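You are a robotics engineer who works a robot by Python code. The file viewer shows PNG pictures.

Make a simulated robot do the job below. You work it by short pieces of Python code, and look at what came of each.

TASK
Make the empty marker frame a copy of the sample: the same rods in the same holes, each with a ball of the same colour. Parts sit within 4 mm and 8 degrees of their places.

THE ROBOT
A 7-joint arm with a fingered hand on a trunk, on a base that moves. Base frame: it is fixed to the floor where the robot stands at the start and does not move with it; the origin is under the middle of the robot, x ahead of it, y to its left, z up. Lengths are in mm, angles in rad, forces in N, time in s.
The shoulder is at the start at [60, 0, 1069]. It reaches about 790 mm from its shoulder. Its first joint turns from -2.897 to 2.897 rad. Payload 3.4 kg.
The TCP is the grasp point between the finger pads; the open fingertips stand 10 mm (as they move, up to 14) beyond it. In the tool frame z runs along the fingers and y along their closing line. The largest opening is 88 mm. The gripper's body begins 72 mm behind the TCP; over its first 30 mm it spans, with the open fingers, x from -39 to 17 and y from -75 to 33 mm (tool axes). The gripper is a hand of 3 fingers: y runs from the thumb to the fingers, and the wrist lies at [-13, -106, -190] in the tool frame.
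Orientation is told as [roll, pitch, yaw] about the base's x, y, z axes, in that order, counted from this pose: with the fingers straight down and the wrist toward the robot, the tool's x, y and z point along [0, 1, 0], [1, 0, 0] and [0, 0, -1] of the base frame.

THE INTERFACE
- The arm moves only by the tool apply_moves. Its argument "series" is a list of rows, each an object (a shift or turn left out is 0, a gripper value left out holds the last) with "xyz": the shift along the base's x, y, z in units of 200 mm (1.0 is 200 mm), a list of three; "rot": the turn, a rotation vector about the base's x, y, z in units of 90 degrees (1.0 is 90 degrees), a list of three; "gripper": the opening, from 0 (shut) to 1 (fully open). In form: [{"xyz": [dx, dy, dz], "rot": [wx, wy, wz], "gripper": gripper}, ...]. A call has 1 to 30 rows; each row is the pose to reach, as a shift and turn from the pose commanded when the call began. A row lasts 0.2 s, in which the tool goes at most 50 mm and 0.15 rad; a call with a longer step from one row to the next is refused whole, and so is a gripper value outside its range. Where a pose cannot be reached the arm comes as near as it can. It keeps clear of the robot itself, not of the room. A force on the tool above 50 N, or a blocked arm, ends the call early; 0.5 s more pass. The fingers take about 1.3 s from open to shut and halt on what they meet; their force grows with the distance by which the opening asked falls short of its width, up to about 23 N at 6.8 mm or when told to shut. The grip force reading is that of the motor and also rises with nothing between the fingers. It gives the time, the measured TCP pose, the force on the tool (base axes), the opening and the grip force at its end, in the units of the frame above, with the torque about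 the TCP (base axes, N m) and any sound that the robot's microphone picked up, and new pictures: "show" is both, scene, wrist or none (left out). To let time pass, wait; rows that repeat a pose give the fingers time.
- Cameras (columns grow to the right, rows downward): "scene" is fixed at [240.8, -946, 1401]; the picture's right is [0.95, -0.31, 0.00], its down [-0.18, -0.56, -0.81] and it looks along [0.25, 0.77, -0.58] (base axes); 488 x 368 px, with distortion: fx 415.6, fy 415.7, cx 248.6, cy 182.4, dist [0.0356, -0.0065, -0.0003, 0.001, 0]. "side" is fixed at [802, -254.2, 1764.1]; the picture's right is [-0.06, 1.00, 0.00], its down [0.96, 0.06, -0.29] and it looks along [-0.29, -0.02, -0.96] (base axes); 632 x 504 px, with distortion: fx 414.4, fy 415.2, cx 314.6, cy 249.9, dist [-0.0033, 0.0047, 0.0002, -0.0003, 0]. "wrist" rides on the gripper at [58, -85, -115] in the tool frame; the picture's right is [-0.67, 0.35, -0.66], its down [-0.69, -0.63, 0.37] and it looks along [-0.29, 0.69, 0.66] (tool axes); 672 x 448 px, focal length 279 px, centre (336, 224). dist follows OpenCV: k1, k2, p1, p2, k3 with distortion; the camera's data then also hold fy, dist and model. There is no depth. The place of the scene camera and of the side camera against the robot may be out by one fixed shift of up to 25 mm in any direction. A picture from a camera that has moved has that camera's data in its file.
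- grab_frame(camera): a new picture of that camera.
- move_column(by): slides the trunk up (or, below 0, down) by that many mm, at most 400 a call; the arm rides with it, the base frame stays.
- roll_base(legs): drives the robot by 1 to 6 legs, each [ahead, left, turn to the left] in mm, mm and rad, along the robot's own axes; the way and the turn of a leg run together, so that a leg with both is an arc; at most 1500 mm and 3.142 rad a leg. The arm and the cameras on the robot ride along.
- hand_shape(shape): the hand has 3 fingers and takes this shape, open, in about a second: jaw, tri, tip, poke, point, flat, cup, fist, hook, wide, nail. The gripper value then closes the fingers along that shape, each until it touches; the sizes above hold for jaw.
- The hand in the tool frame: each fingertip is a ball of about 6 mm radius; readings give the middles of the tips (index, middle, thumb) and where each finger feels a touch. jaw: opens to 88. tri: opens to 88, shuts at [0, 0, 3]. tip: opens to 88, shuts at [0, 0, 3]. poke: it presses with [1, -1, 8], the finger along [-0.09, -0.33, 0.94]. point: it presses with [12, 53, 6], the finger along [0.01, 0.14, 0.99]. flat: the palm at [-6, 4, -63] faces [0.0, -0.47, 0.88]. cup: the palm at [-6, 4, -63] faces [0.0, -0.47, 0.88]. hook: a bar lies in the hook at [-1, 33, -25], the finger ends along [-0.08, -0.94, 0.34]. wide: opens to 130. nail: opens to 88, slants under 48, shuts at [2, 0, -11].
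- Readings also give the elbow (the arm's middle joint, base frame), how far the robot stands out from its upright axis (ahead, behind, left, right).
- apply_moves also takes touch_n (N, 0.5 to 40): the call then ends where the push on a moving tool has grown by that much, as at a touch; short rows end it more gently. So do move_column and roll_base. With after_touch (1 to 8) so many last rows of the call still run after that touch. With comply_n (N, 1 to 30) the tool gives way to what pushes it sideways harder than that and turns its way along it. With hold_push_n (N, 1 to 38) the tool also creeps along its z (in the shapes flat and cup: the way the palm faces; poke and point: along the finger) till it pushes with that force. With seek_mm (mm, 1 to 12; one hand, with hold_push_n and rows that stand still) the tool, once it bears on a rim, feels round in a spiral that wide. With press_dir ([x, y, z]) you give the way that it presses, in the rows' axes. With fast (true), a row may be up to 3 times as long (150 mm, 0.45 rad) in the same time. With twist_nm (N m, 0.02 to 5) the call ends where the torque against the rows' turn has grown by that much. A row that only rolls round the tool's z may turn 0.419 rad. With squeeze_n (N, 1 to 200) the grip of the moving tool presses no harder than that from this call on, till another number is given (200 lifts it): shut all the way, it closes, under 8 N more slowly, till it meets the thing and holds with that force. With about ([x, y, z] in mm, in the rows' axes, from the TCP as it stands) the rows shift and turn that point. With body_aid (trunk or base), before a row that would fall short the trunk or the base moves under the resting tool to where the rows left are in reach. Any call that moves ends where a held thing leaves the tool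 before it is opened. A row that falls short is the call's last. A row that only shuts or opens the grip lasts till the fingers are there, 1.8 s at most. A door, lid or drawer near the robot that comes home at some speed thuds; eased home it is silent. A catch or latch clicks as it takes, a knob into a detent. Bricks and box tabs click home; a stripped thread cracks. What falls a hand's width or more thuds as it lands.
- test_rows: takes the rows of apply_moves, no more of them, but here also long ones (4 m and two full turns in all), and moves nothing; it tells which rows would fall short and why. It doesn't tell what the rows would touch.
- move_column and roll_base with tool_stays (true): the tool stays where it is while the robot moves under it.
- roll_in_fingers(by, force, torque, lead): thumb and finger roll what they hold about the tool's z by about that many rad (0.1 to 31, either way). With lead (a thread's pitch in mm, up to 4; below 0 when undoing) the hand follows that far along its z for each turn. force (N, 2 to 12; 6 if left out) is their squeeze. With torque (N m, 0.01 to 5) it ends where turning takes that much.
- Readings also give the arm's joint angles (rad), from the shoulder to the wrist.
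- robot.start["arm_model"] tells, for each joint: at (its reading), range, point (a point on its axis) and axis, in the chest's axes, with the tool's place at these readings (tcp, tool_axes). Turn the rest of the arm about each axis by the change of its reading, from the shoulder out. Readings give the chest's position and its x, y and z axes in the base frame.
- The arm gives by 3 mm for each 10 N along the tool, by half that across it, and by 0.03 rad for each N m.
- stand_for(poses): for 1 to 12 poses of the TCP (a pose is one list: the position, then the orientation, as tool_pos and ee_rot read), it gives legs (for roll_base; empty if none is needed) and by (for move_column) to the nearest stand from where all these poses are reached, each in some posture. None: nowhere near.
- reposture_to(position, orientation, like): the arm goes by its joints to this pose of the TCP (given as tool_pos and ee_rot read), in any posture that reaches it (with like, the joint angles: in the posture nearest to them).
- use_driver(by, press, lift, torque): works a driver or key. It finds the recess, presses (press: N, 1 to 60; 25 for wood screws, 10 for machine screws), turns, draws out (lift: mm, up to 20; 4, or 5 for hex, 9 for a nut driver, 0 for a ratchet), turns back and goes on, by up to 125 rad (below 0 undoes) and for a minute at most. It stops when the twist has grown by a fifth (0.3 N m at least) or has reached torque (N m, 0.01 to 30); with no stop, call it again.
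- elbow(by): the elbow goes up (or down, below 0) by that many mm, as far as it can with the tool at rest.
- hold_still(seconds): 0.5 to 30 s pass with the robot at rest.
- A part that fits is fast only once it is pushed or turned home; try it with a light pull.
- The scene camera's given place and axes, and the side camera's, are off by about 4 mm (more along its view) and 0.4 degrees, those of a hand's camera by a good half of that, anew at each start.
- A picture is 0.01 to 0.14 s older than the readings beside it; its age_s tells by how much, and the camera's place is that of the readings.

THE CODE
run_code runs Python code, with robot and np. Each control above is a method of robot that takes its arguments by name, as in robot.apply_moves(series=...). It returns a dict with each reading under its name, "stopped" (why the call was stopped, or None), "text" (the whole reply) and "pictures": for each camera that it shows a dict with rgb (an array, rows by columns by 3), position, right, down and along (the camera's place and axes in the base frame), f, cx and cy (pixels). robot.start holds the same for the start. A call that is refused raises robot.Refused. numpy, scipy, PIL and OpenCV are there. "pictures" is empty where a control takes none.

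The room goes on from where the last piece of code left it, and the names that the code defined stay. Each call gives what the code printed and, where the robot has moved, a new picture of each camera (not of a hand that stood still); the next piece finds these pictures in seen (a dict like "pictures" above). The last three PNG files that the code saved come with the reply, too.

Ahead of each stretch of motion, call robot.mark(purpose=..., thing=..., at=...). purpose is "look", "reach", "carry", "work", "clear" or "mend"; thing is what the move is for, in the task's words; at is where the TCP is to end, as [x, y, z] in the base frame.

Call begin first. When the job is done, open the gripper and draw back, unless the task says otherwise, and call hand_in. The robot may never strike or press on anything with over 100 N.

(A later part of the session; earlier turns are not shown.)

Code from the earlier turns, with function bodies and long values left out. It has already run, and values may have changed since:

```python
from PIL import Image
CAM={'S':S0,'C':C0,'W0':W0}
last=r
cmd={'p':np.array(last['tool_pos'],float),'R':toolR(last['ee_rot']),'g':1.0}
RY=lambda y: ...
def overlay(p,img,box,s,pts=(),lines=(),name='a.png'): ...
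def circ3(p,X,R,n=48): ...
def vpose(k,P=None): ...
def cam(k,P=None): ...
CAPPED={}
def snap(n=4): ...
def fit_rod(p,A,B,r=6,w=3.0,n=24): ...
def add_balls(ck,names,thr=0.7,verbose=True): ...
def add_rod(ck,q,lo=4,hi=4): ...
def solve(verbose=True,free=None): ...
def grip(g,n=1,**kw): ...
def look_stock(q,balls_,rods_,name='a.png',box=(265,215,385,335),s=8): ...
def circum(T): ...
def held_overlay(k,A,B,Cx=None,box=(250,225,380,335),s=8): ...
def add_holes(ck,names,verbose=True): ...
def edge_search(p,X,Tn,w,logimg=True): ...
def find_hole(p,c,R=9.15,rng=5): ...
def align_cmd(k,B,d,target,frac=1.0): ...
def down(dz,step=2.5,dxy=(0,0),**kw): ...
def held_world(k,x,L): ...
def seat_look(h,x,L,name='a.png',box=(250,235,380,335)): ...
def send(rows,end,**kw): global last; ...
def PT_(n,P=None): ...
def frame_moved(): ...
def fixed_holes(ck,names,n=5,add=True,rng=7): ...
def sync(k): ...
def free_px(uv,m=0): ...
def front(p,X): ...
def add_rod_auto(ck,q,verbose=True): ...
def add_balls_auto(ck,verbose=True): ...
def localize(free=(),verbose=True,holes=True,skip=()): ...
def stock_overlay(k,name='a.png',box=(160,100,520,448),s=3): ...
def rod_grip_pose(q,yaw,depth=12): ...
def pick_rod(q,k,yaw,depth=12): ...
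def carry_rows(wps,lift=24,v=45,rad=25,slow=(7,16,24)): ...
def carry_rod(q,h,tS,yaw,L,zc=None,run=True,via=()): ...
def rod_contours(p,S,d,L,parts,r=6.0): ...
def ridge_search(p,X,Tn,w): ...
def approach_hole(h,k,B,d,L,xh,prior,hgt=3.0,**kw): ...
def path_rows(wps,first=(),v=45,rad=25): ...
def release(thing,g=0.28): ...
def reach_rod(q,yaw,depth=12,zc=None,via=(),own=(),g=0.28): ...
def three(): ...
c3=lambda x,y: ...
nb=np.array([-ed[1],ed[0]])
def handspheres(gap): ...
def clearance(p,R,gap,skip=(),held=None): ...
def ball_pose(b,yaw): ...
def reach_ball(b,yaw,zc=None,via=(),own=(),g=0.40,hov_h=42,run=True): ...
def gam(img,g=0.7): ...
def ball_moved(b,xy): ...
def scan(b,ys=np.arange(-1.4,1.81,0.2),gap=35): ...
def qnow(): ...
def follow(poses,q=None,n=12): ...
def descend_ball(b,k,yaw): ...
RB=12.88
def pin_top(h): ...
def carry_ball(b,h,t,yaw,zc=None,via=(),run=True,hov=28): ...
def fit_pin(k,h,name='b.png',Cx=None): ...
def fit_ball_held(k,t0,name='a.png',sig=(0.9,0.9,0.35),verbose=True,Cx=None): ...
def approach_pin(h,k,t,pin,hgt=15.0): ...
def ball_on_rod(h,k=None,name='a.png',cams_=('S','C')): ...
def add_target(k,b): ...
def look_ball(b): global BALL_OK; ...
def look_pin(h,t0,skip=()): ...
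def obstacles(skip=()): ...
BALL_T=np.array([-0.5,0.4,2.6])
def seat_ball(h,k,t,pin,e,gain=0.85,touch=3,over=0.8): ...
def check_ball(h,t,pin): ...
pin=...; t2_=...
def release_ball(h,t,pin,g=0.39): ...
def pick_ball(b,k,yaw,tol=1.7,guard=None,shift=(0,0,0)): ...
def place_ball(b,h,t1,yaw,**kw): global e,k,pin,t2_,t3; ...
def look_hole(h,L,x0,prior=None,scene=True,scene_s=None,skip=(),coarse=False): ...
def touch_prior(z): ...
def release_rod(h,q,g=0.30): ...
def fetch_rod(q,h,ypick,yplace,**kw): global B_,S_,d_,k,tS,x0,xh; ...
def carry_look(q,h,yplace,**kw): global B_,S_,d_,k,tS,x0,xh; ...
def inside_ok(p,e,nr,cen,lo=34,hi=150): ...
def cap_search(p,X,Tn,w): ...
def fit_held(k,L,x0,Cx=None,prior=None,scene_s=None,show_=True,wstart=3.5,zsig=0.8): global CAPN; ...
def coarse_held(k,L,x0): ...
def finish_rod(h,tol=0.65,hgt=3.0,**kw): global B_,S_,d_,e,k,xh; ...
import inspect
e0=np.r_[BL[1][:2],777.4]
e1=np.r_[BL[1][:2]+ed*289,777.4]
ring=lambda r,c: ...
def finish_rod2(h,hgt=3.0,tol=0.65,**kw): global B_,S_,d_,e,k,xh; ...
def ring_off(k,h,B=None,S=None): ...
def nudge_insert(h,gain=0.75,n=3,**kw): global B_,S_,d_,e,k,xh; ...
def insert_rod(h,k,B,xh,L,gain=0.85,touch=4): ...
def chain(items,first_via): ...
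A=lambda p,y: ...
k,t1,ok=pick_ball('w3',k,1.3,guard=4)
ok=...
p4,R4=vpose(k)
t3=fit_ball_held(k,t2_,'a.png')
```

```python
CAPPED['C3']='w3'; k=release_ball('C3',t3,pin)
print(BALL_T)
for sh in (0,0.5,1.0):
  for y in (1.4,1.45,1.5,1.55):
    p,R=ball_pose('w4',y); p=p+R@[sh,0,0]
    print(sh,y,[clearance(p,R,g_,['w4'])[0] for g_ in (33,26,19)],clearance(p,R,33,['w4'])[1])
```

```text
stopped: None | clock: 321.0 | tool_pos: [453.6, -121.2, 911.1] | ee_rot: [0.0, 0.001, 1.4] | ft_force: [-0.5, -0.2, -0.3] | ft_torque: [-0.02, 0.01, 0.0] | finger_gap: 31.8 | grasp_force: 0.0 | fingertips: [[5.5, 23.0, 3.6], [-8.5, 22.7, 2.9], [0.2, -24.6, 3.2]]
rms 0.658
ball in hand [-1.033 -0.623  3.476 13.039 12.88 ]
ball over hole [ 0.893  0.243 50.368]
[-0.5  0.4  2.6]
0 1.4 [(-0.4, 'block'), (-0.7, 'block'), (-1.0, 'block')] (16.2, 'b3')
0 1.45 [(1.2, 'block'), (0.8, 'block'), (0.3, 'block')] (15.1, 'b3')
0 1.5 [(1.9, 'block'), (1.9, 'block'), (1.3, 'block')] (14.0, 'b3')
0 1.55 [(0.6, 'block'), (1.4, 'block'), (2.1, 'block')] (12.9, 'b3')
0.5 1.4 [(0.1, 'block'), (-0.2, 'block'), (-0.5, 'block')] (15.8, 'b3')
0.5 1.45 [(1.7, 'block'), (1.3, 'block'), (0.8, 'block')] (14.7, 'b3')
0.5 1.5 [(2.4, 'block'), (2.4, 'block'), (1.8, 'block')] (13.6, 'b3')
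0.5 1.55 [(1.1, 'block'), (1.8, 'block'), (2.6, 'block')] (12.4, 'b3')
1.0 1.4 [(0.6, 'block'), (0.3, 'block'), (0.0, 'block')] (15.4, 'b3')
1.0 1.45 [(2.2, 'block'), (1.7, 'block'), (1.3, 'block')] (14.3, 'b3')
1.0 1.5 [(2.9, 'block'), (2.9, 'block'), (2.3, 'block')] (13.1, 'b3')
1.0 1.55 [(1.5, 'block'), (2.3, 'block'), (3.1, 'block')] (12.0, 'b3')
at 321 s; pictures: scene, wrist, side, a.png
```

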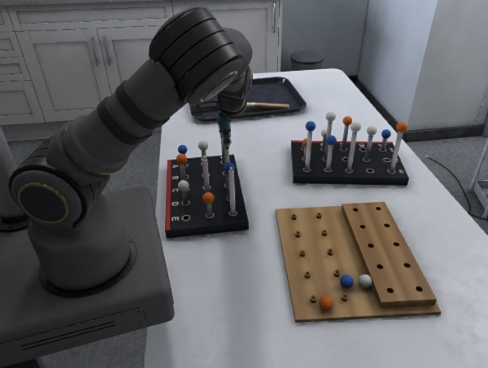

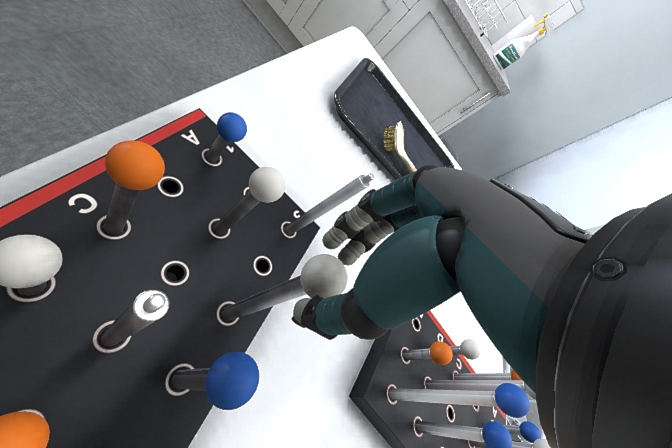

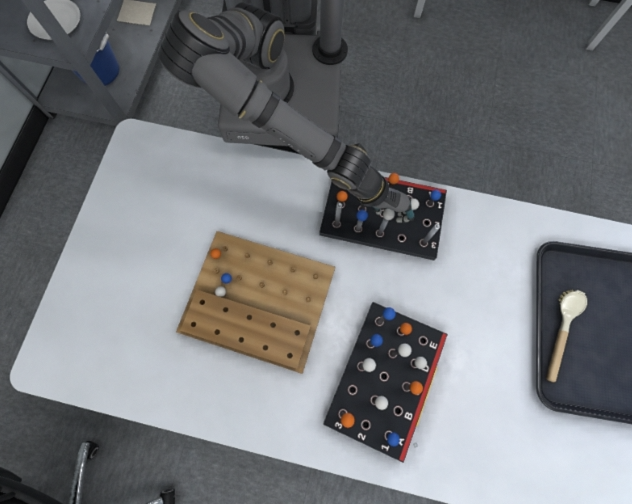

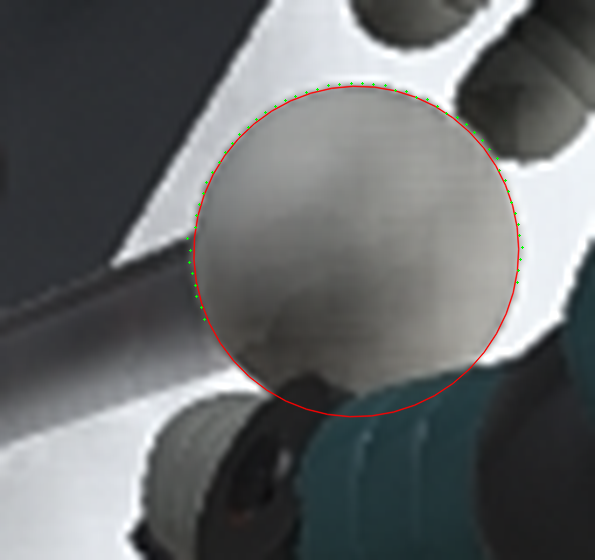

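```python
src=inspect.getsource(check_ball).replace("sig=(0.5,0.5,1.5),Cx=avg('scene',4))","sig=(0.4,0.4,1.5),Cx=avg('scene',4) if USE_SCENE else None)"); USE_SCENE=False; exec(src)
k=reach_ball('w4',1.5,own=['C3','C3ball'],zc=968,via=[((540,-290,955),1.45)],g=0.375); print(last['joint angles'],last['elbow'])
pw=cam(k); T=np.linspace(e0+(e1-e0)*0.3,e1,24); Bm=T.copy(); Bm[:,2]=758.5
overlay(pw,CAM[k]['rgb'],(180,190,400,420),4.5,[(x,(255,0,0)) for x in T]+[(x,(0,255,255)) for x in Bm],[(circ3(pw,PT_('w4'),RB),(0,255,0))],'a.png')
```

```text
14 [(28.9, 'w4'), (30.4, 'block'), (34.3, 'b3'), (35.8, 'D3ball')] every row is in reach
stopped: None | clock: 324.9 | tool_pos: [624.4, -509.1, 815.5] | ee_rot: [0.0, 0.001, 1.503] | ft_force: [0.5, -0.7, 0.7] | ft_torque: [0.02, -0.01, 0.0] | finger_gap: 31.8 | grasp_force: 0.1 | fingertips: [[5.3, 22.0, 4.2], [-8.5, 22.7, 2.9], [0.0, -23.1, 2.7]]
o3 [-3.2 -0.2] | b3 [-2.5 -0.3] | sE3 [-1.2 -0.1] | sD3 [-1.  -0.1] | sD2 [-1.  -0.2] | sD1 [-1.6  0.3] | sC3 [-1.  -0.3] | sB2 [-0.9 -0.3] | sA3 [-1.2 -0.2] | rms 0.394
W151 off [ 0.5 -1.9  0.1] [-0.001  0.001  0.001] d [1.15  0.44  0.717]
target [-0.233 -0.263] 12.98 0.89
rms 0.395
ball in tool [ 0.133  2.391 44.872] True
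[0.922, 1.522, 1.269, 1.073, -0.71, 1.267, -1.566] [322.9, -619.9, 1071.7]
at 325 s; pictures: scene, wrist, side, b.png, a.png
```

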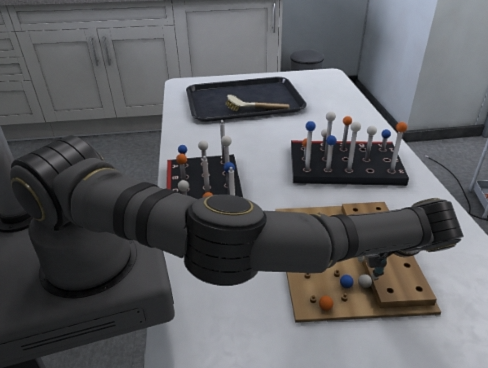

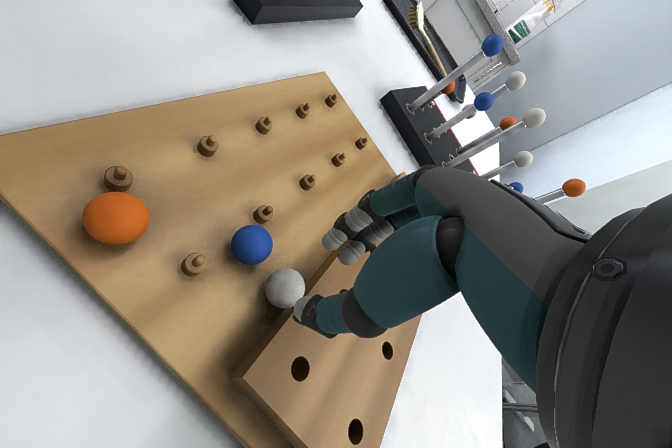

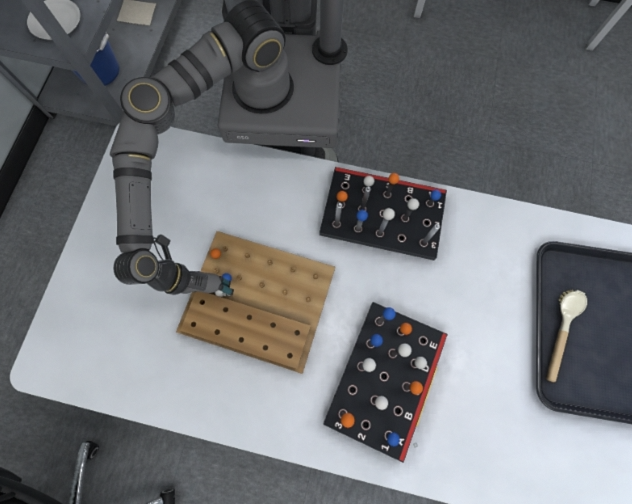

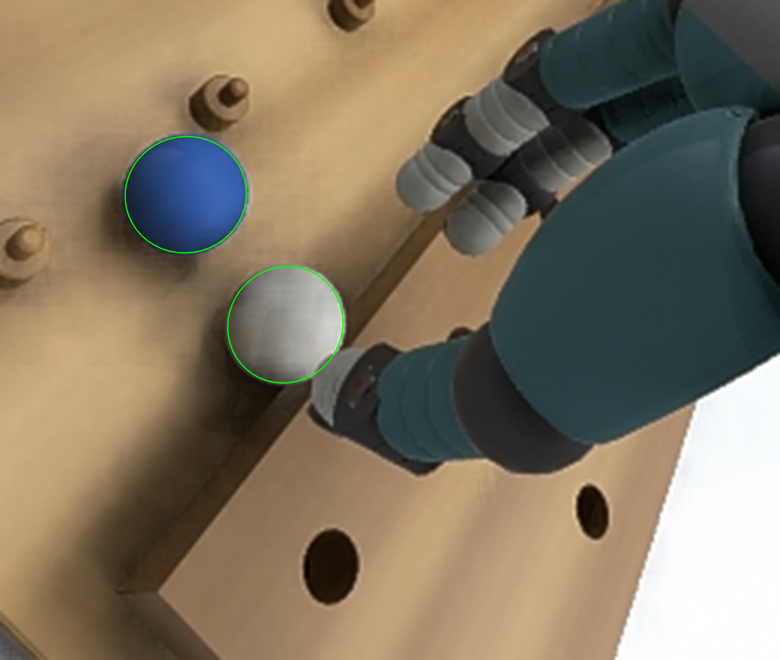

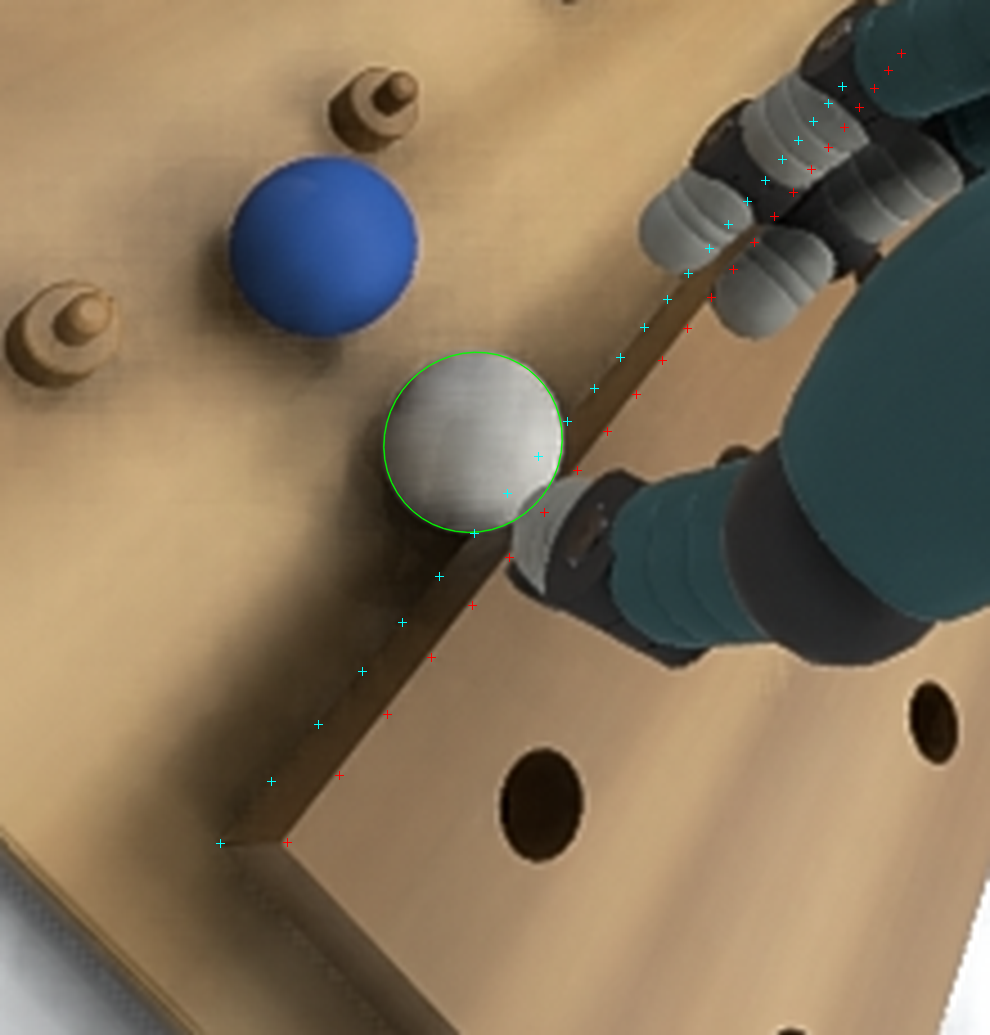

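```python
src=inspect.getsource(pick_ball).replace("r=go([(pg,Rg,None)],","r=go([(pg+[0,0,22],Rg,None),(pg,Rg,None)],"); exec(src)
k,t1,ok=pick_ball('w4',k,1.5,guard=3,shift=(1.0,0,0)); print(t1,ok)
```

```text
stopped: None | clock: 327.5 | tool_pos: [621.5, -506.3, 774.8] | ee_rot: [0.0, 0.001, 1.503] | ft_force: [-0.2, 0.4, 0.2] | ft_torque: [-0.02, -0.01, -0.02] | finger_gap: 31.8 | grasp_force: 0.0 | fingertips: [[5.3, 22.0, 4.2], [-8.5, 22.7, 2.9], [0.0, -23.1, 2.7]]
rms 0.655
W152 off [-1.4   1.02  0.22] [-0.002  0.001  0.001] d [ 0.439  0.117 -0.485]
ball in hand [-2.755 -0.597  2.817 13.058 12.88 ]
ball in tool [-2.755 -0.597  2.817]
stopped: None | clock: 328.6 | tool_pos: [621.3, -506.2, 774.4] | ee_rot: [0.0, 0.001, 1.503] | ft_force: [-1.7, -0.3, -0.4] | ft_torque: [0.01, 0.0, 0.01] | finger_gap: 18.0 | grasp_force: 5.0 | fingertips: [[6.0, 13.4, 3.7], [-9.6, 15.2, 3.1], [-0.3, -18.4, 2.6]]
[[2.9, 10.5, 2.8], [-7.6, 11.2, 3.3], [-1.1, -13.8, 3.0]]
rms 0.675
W153 off [-1.61  1.11 -0.15] [-0.002  0.001  0.   ] d [ 0.44   0.06  -0.494]
ball in hand [-3.289 -0.27   2.718 13.127 12.88 ]
[-3.289 -0.27   2.718] True
at 329 s; pictures: scene, wrist, side, b.png, c.png
```

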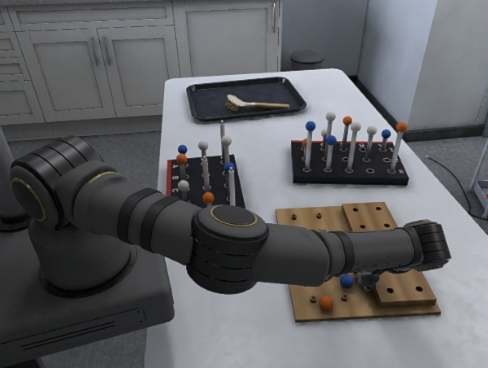

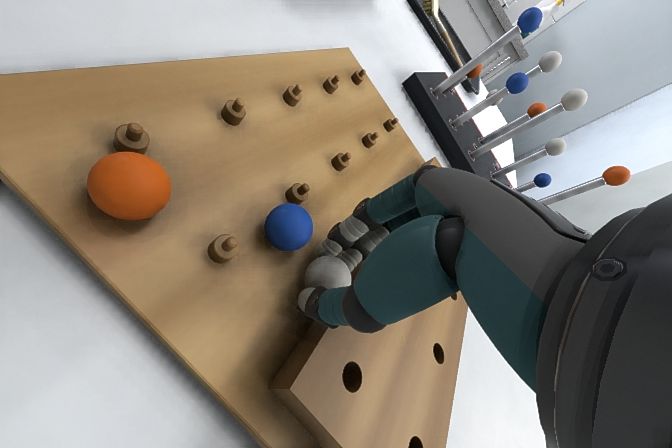

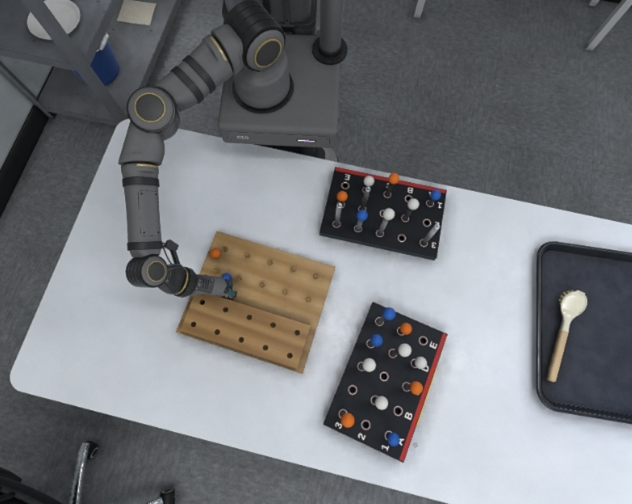

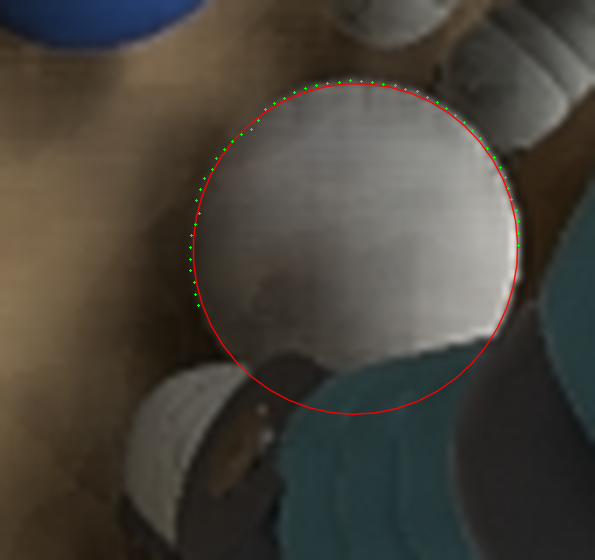

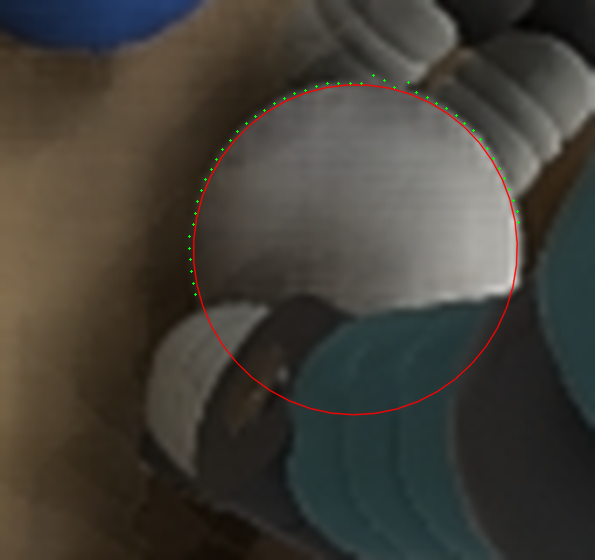

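```python
sync(k)
_cr=carry_rows
def carry_rows(*a,**kw):
    rows,end=_cr(*a,**kw)
    for i in range(5):
        w=[0.8,1,1,0.7,0.35][i]; rows[i]['xyz'][0]-=float(w*3*nb[0]/200); rows[i]['xyz'][1]-=float(w*3*nb[1]/200)
    print([np.round(np.array(r_['xyz'])*200,1).tolist() for r_ in rows[:4]])
    return rows,end
try: ok=carry_ball('w4','D2',t1,1.5,via=[((520,-360,958),1.5)],zc=960)
finally: carry_rows=_cr
if ok:
    print(three(),last['joint angles']); k,t2_,pin=look_pin('D2',t1); Image.open('a.png').save('c.png'); t2_=fit_ball_held(k,t2_,'b.png')
```

```text
[[-2.3, 0.6, 5.0], [-2.9, 0.7, 16.0], [-2.9, 0.7, 36.3], [-6.6, 7.1, 73.1]]
15 [(4.9, 'block'), (7.9, 'b3'), (13.0, 'D2'), (24.7, 'p8')] [(13.0, 'D2'), (36.7, 'E3'), (46.4, 'C3ball'), (57.1, 'C3')] every row is in reach
stopped: None | clock: 332.6 | tool_pos: [386.7, -164.7, 934.0] | ee_rot: [0.0, 0.001, 1.503] | ft_force: [0.8, 0.6, -0.3] | ft_torque: [-0.02, -0.02, -0.01] | finger_gap: 17.7 | grasp_force: 5.2 | fingertips: [[6.0, 13.4, 3.7], [-9.3, 15.8, 2.9], [-1.5, -17.3, 2.2]]
[[3.2, 9.9, 2.9], [-9.0, 10.9, 3.7], [-1.5, -13.4, 3.1]]
True [0.792, 0.747, 1.538, 2.285, -0.593, 0.433, -0.445]
rms 0.716
ball in hand [-4.397  0.345  2.582 13.158 12.88 ]
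pin offset [ 0.188  0.439  0.899 -0.118]
W154 n 5 ball - pin [ 1.072  2.349 27.35 ] off [ 0.064  2.286 -0.786] [-0.     0.     0.001]
ball in hand [-4.387  0.324  2.558 13.159 12.88 ]
at 333 s; pictures: scene, wrist, side, a.png, c.png, b.png
```

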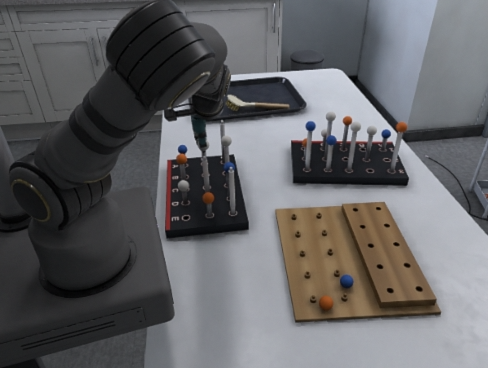

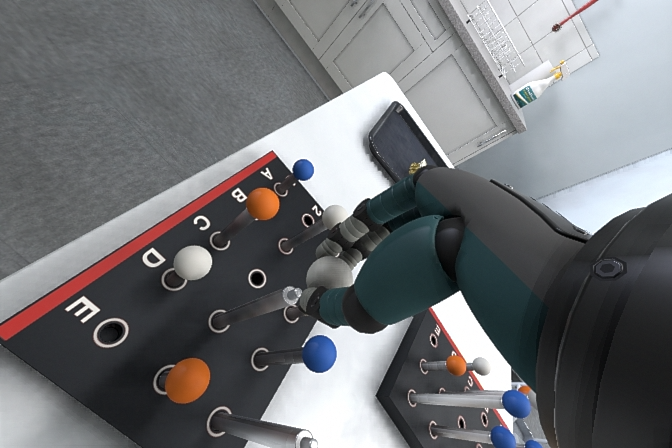

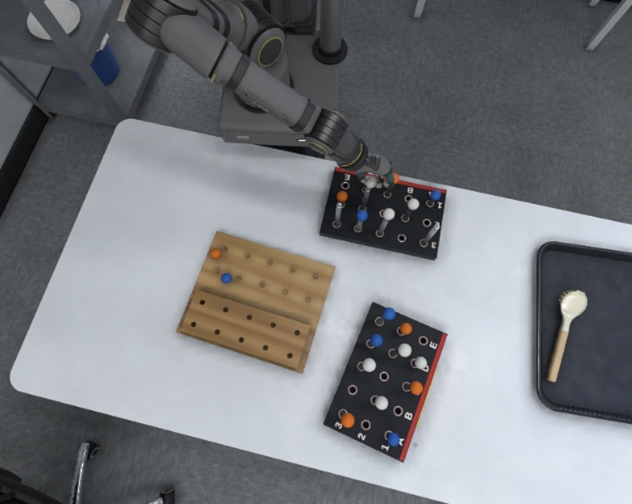

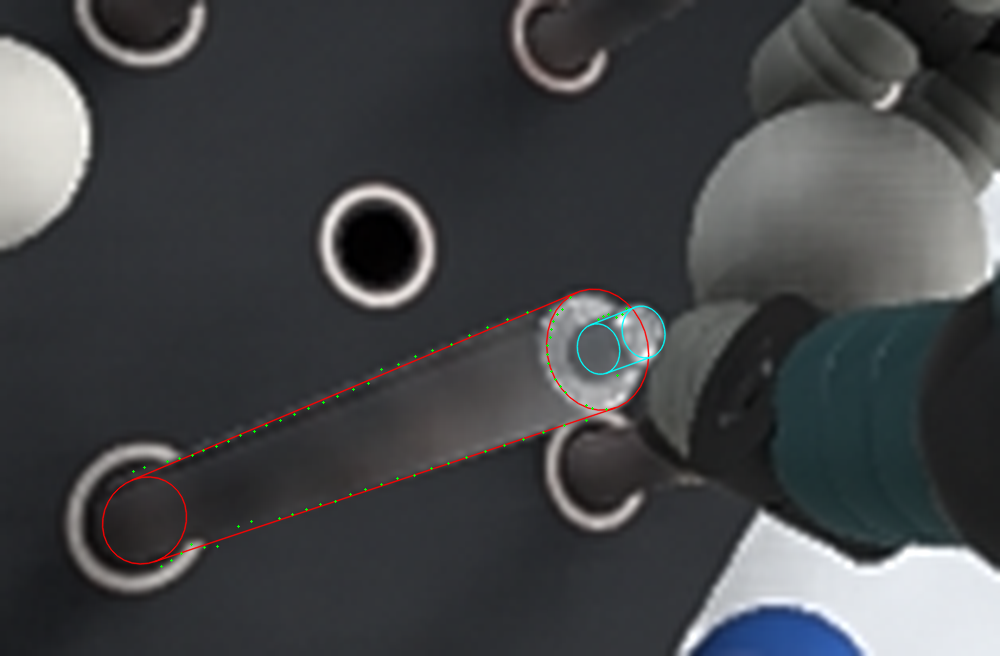

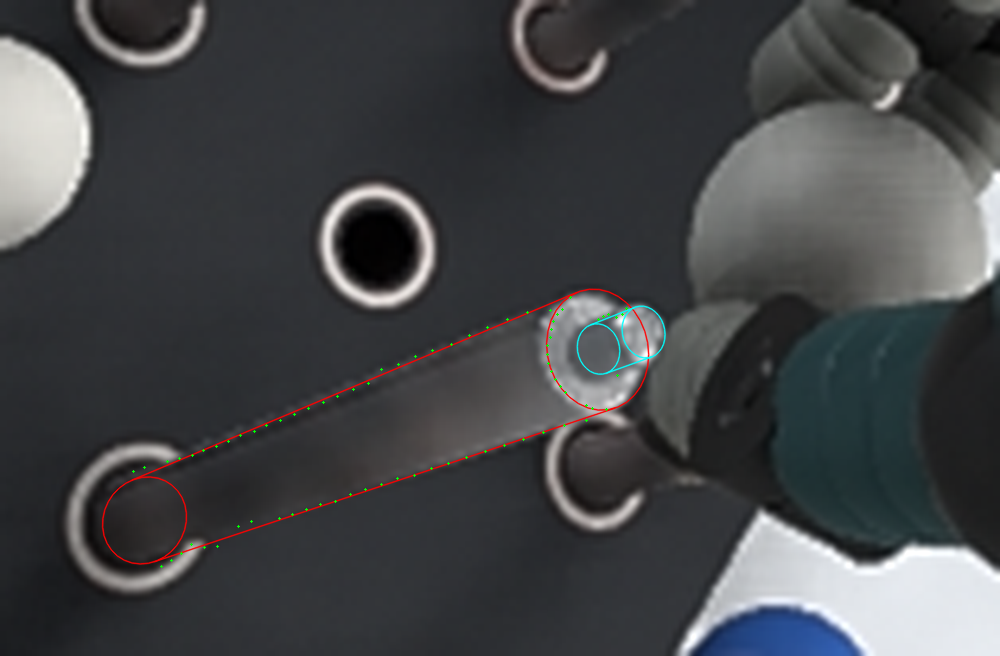

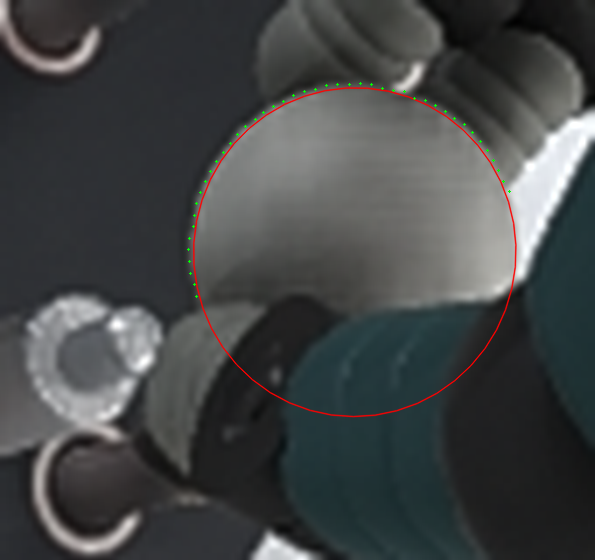

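```python
tb=np.array([-4.0,-0.1,2.2]); pin=pin_top('D2')+[0,0.2,0]
k,t2_,e=approach_pin('D2',k,tb,pin); print(t2_,e,last.get('touch'))
if np.hypot(*e[:2])<1.9:
    k,t3,e=seat_ball('D2',k,t2_,pin,e,gain=0.7); print(e[2]<4.2)
```

```text
stopped: None | clock: 333.8 | tool_pos: [386.8, -168.0, 922.3] | ee_rot: [0.0, 0.001, 1.503] | ft_force: [-0.3, 0.6, 0.3] | ft_torque: [-0.03, 0.0, 0.01] | finger_gap: 18.4 | grasp_force: 4.8 | fingertips: [[4.6, 11.8, 4.2], [-9.9, 14.4, 3.2], [-1.5, -17.3, 2.2]]
rms 0.65
ball in hand [-4.184  0.037  2.144 13.123 12.88 ]
W155 ball - pin [ 1.15  -1.262 15.629] off [ 0.959 -1.385  0.577]
[-4.184  0.037  2.144] [ 1.15  -1.262 15.629] [[3.3, 9.0, 2.9], [-9.1, 10.4, 1.7], [-0.7, -13.9, 2.4]]
stopped: None | clock: 335.8 | tool_pos: [386.1, -168.2, 908.2] | ee_rot: [0.0, 0.001, 1.503] | ft_force: [0.0, -0.4, 1.4] | ft_torque: [0.01, -0.01, -0.01] | finger_gap: 18.5 | grasp_force: 4.5 | fingertips: [[4.6, 11.8, 4.2], [-9.9, 14.4, 3.2], [-1.5, -17.3, 2.2]]
[[2.6, 8.3, 3.9], [-9.5, 10.5, 1.9], [-0.9, -14.2, 2.5]]
rms 0.671
ball in hand [-4.181  0.035  1.737 13.086 12.88 ]
W156 ball - pin [-0.251 -0.766  2.642] (seated: 0,0,2.9) off [-0.593 -0.385  0.134]
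True
at 336 s; pictures: scene, wrist, side, b.png, a.png
```

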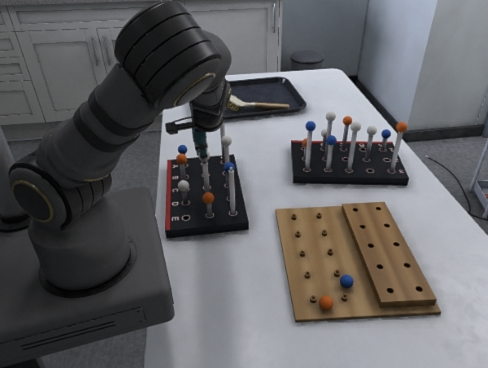

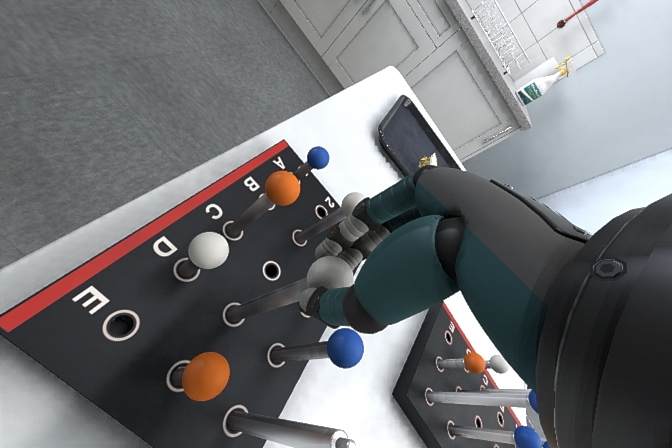

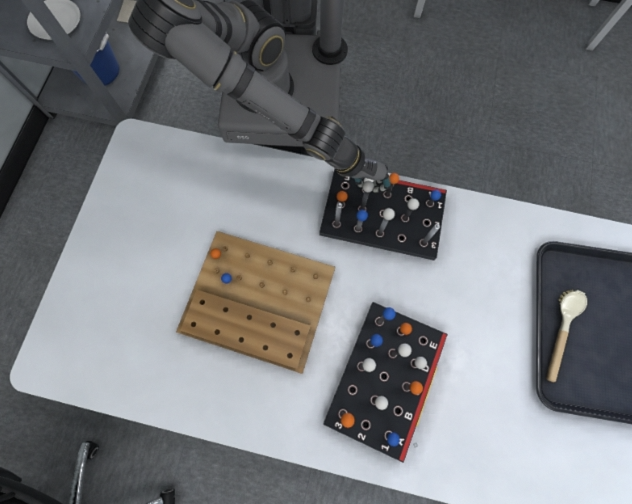

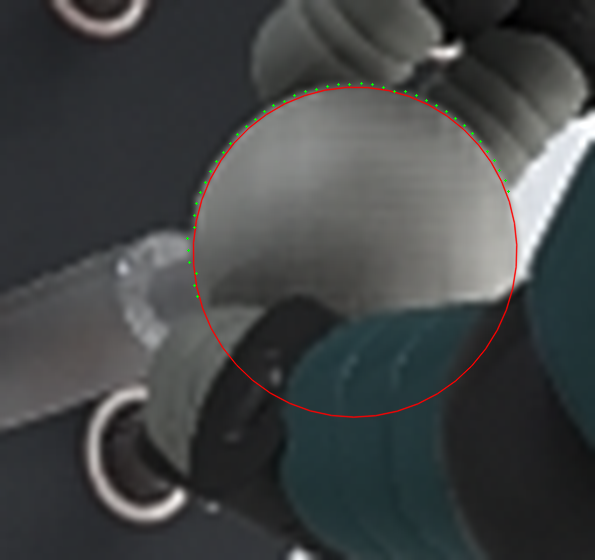

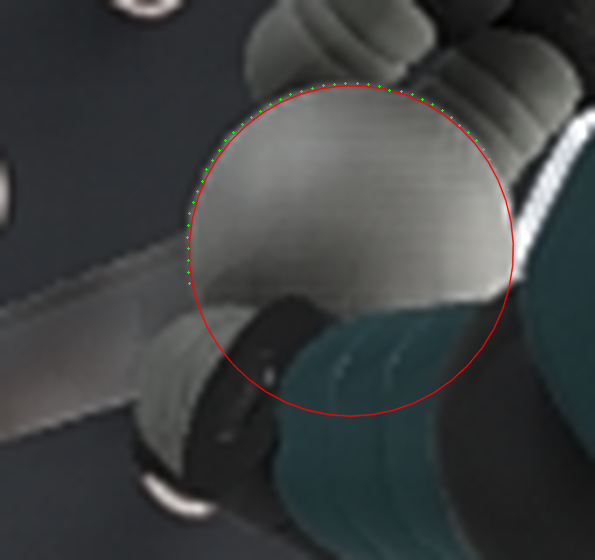

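```python
CAPPED['D2']='w4'; k=release_ball('D2',t3,pin)
if not last.get('touch'):
    k=reach_ball('o3',1.0,own=['D2','D2ball'],zc=966,via=[((445,-300,958),1.35)],g=0.39); print(last['joint angles'],last['elbow'])
```

```text
stopped: None | clock: 337.4 | tool_pos: [386.6, -168.0, 907.8] | ee_rot: [0.0, 0.001, 1.503] | ft_force: [-0.3, 0.1, 0.5] | ft_torque: [-0.01, 0.01, 0.03] | finger_gap: 34.8 | grasp_force: 0.2 | fingertips: [[5.9, 23.0, 2.5], [-10.7, 22.2, 2.7], [-1.3, -23.6, 1.7]]
rms 0.665
ball in hand [-4.01   0.524  0.768 13.059 12.88 ]
ball over hole [ 0.01   0.157 51.098]
13 [(29.2, 'o3'), (37.1, 'C3ball'), (40.9, 'p4'), (41.3, 'p9')] every row is in reach
stopped: None | clock: 340.7 | tool_pos: [526.9, -531.8, 815.1] | ee_rot: [0.002, -0.006, 0.999] | ft_force: [0.1, -0.2, 0.4] | ft_torque: [0.01, 0.02, 0.03] | finger_gap: 34.8 | grasp_force: 0.1 | fingertips: [[5.5, 22.1, 2.7], [-10.7, 22.2, 2.7], [-1.3, -23.6, 1.7]]
sC3 [-0.6 -0.4] | sC1 [-0.4 -0.4] | sB2 [-0.5 -0.4] | sA3 [-0.5 -0.5] | sA1 [-0.5 -0.3] | rms 0.394
W158 off [-1.18 -0.57 -0.64] [ 0.006 -0.002 -0.002] d [ 0.35  -0.31   0.134]
target [-0.644 -0.239] 12.9 0.86
rms 0.394
ball in tool [-0.869  1.155 44.092] True
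[1.471, 1.309, 1.201, 1.861, -0.778, 0.723, -1.082] [197.5, -679.8, 1128.7]
at 341 s; pictures: scene, wrist, side, a.png, b.png
```

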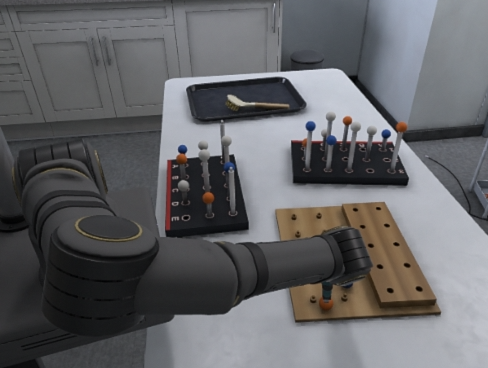

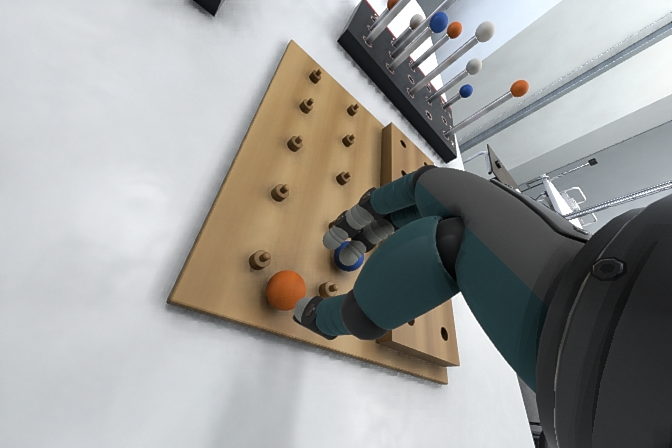

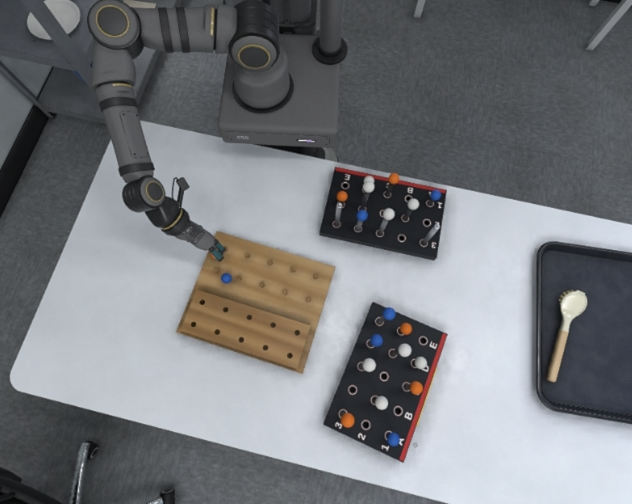

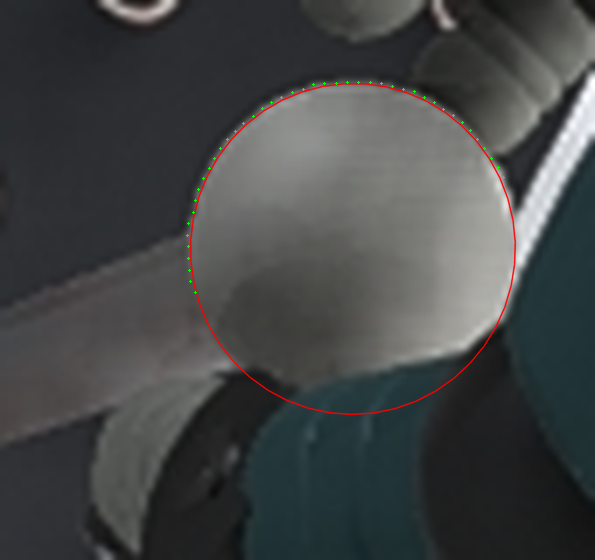

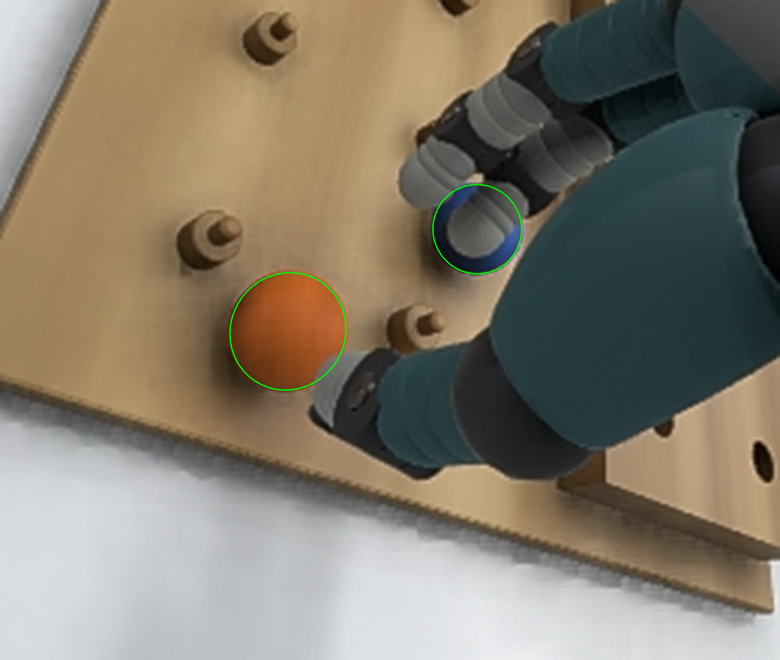

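```python
k,t1,ok=pick_ball('o3',k,1.0); print(t1,ok)
if ok:
    sync(k); ok=place_ball('o3','A3',t1,1.35,via=[((540,-290,955),1.25)],zc=960); print(ok,last['joint angles'])
```

```text
stopped: None | clock: 341.9 | tool_pos: [527.5, -529.7, 775.1] | ee_rot: [-0.003, 0.002, 0.999] | ft_force: [-0.3, 0.6, -0.1] | ft_torque: [-0.03, -0.03, 0.05] | finger_gap: 34.8 | grasp_force: 0.1 | fingertips: [[5.5, 22.1, 2.7], [-10.7, 22.2, 2.7], [-1.3, -23.6, 1.7]]
rms 0.665
W159 off [-0.23  1.14  0.75] [-0.002 -0.001 -0.003] d [ 0.152 -0.35   0.018]
ball in hand [-0.472 -0.019  3.343 12.93  12.88 ]
ball in tool [-0.472 -0.019  3.343]
stopped: None | clock: 343.3 | tool_pos: [527.4, -529.6, 775.0] | ee_rot: [-0.003, 0.002, 0.999] | ft_force: [0.0, -0.1, -0.4] | ft_torque: [-0.01, 0.01, 0.02] | finger_gap: 21.4 | grasp_force: 5.0 | fingertips: [[5.5, 15.7, 2.8], [-8.6, 15.0, 2.9], [0.2, -17.6, 1.8]]
[[3.7, 11.8, 2.3], [-6.7, 11.0, 3.1], [-0.5, -12.4, 2.7]]
rms 0.663
W160 off [-0.3  1.2  0.7] [-0.002 -0.001 -0.004] d [ 0.171 -0.378  0.017]
ball in hand [-0.416  0.493  3.296 12.905 12.88 ]
[-0.416  0.493  3.296] True
18 [(6.3, 'p4'), (13.0, 'A3'), (14.9, 'p9'), (21.2, 'b3')] [(13.0, 'A3'), (38.3, 'C3ball'), (50.8, 'C3'), (73.1, 'B2ball')] every row is in reach
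stopped: None | clock: 347.4 | tool_pos: [472.5, -11.7, 935.6] | ee_rot: [0.0, 0.008, 1.359] | ft_force: [-0.8, -0.6, -0.3] | ft_torque: [0.0, 0.02, -0.02] | finger_gap: 20.1 | grasp_force: 5.4 | fingertips: [[5.6, 15.6, 3.3], [-8.4, 14.4, 3.0], [1.1, -16.7, 2.9]]
[[4.7, 11.3, 4.3], [-6.8, 11.2, 4.2], [0.3, -12.9, 2.9]]
rms 0.708
ball in hand [-0.361 -0.138  3.361 12.834 12.88 ]
pin offset [ 1.06   0.866  0.176 -0.371]
W161 n 4 ball - pin [-0.584 -0.915 27.475] off [ 0.726  0.66  -0.462] [-0.007  0.     0.007]
stopped: None | clock: 348.6 | tool_pos: [474.3, -12.6, 922.3] | ee_rot: [0.0, 0.006, 1.356] | ft_force: [-0.5, -1.0, -0.1] | ft_torque: [0.03, 0.01, 0.01] | finger_gap: 20.1 | grasp_force: 5.0 | fingertips: [[5.6, 15.6, 3.3], [-8.4, 14.4, 3.0], [1.1, -16.7, 2.9]]
rms 0.728
ball in hand [-0.369 -0.195  3.369 12.864 12.88 ]
W162 ball - pin [ 0.649 -1.044 14.654] off [ 0.658 -0.993 -0.338]
stopped: None | clock: 350.4 | tool_pos: [473.9, -8.7, 912.0] | ee_rot: [0.0, 0.006, 1.356] | ft_force: [-0.1, 0.2, 2.9] | ft_torque: [0.01, -0.03, 0.03] | finger_gap: 18.8 | grasp_force: 5.1 | fingertips: [[5.6, 15.6, 3.3], [-8.4, 14.4, 3.0], [-0.3, -17.4, 2.6]]
[[3.8, 11.5, 3.9], [-7.1, 11.1, 4.7], [0.7, -13.6, 2.7]]
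rms 0.722
ball in hand [-0.429 -0.193  3.073 12.823 12.88 ]
W163 ball - pin [0.205 0.774 4.161] (seated: 0,0,2.9) off [0.043 0.944 1.764]
True [-0.054, 0.944, 1.044, 1.574, -0.803, 0.51, -0.108]
at 350 s; pictures: scene, wrist, side, c.png, b.png, a.png
```

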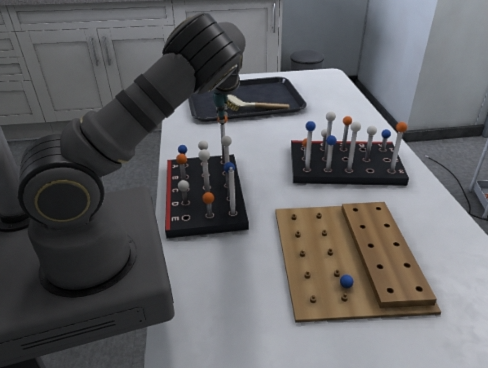

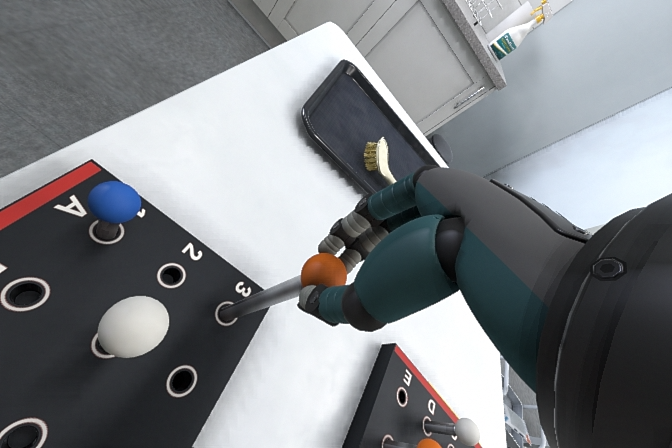

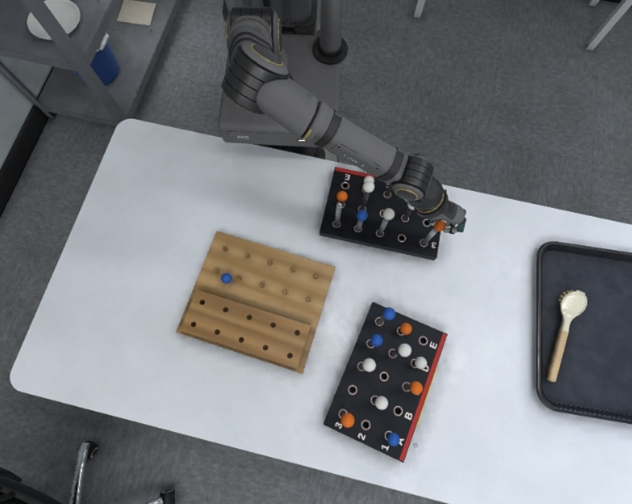

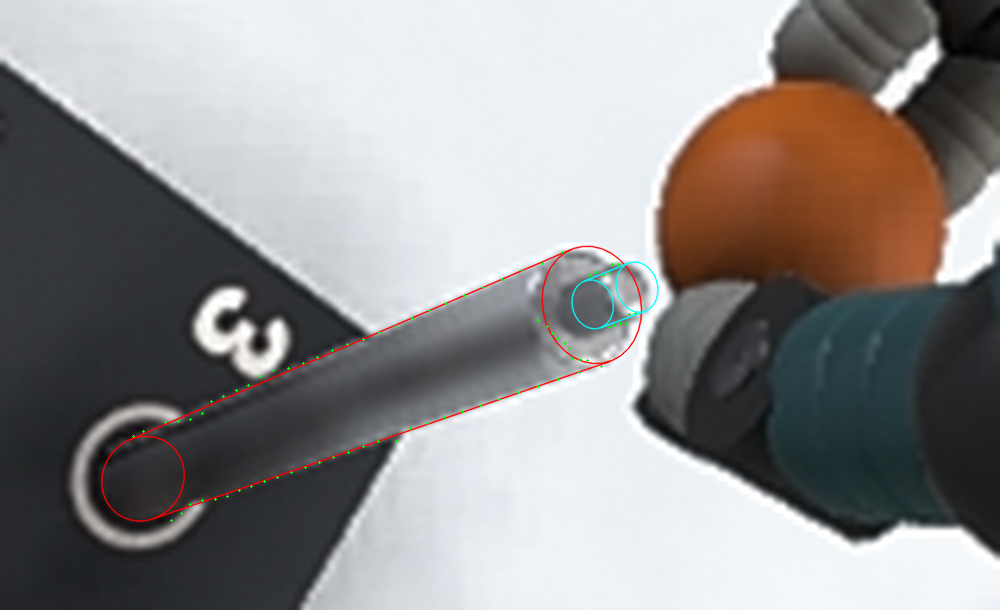

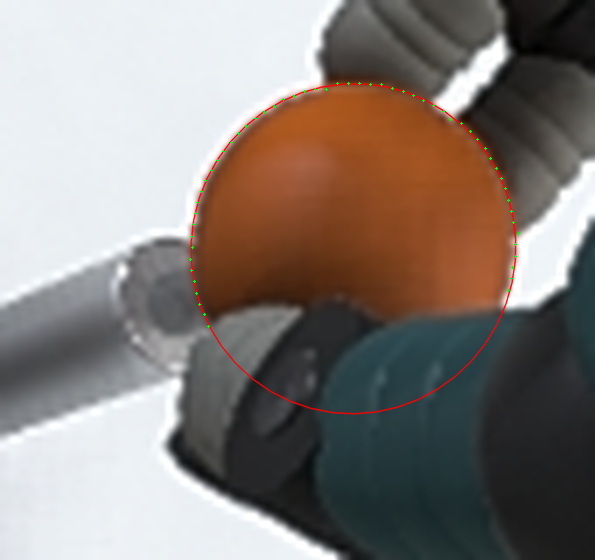

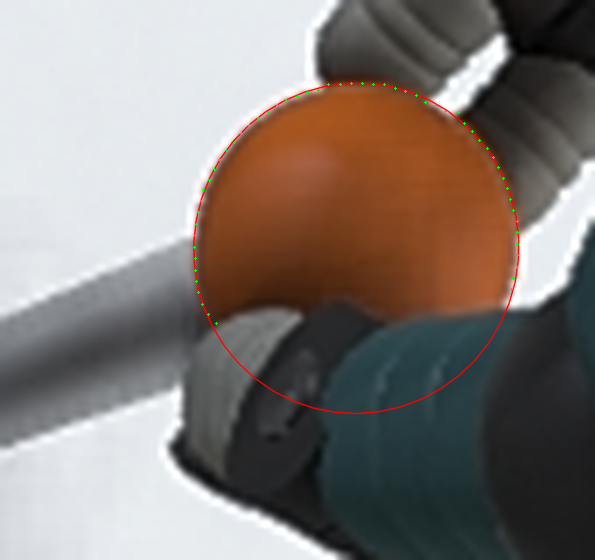

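```python
CAPPED['A3']='o3'; pin=pin_top('A3')+[0.4,0.4,0]; k=release_ball('A3',t3,pin)
scan('b3',np.arange(-0.8,-0.29,0.05),34)
pg,Rg=ball_pose('b3',-0.55); R=RY(-0.4); hv=pin_top('E3')+[0,0,31]
q=follow([(np.r_[cmd['p'][:2],970],cmd['R']),A((580,-250,955),0.4),(pg+[0,0,102],Rg),(pg,Rg),(pg+[0,0,75],Rg),(hv+[0,0,22],R),(hv-[0,0,25],R)],n=20)
```

```text
stopped: None | clock: 351.6 | tool_pos: [473.0, -8.8, 910.2] | ee_rot: [-0.001, 0.007, 1.357] | ft_force: [0.2, -0.6, -0.3] | ft_torque: [-0.02, 0.02, -0.01] | finger_gap: 33.0 | grasp_force: 0.0 | fingertips: [[4.9, 22.9, 2.3], [-8.8, 23.3, 3.1], [0.0, -24.2, 3.5]]
rms 0.696
ball in hand [-0.101 -1.701  2.656 12.937 12.88 ]
ball over hole [ 0.427  0.354 50.942]
b3 -0.80:6p8 -0.75:7p8 -0.70:8p8 -0.65:9p8 -0.60:10bl -0.55:9bl -0.50:9bl -0.45:9bl -0.40:8bl -0.35:8bl -0.30:7bl
[474.  -9. 970.] [-0.01  0.87  1.15  1.54 -0.73  0.64 -0.14] err 0.0 min|q6| 0.51
[ 580. -250.  955.] [ 0.32  0.36  0.76  1.97 -0.7   0.31  0.53] err 0.0 min|q6| 0.31
[ 591. -496.  876.] [ 0.    0.43 -0.06  2.07 -1.35  0.27  1.76] err 0.0 min|q6| 0.22
[ 591. -496.  774.] [ 0.09  0.75  0.03  2.   -2.15  0.36  2.56] err 0.0 min|q6| 0.24
[ 591. -496.  849.] [-0.03  0.51 -0.1   2.07 -1.61  0.25  2.04] err 0.0 min|q6| 0.25
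[ 435. -232.  958.] [-0.49  0.03  0.39  2.27 -0.89  0.85  1.89] err 0.0 min|q6| 0.27
[ 435. -232.  911.] [-0.51  0.17  0.37  2.3  -1.07  0.79  2.11] err 0.0 min|q6| 0.79
at 352 s; pictures: scene, wrist, side, a.png
```

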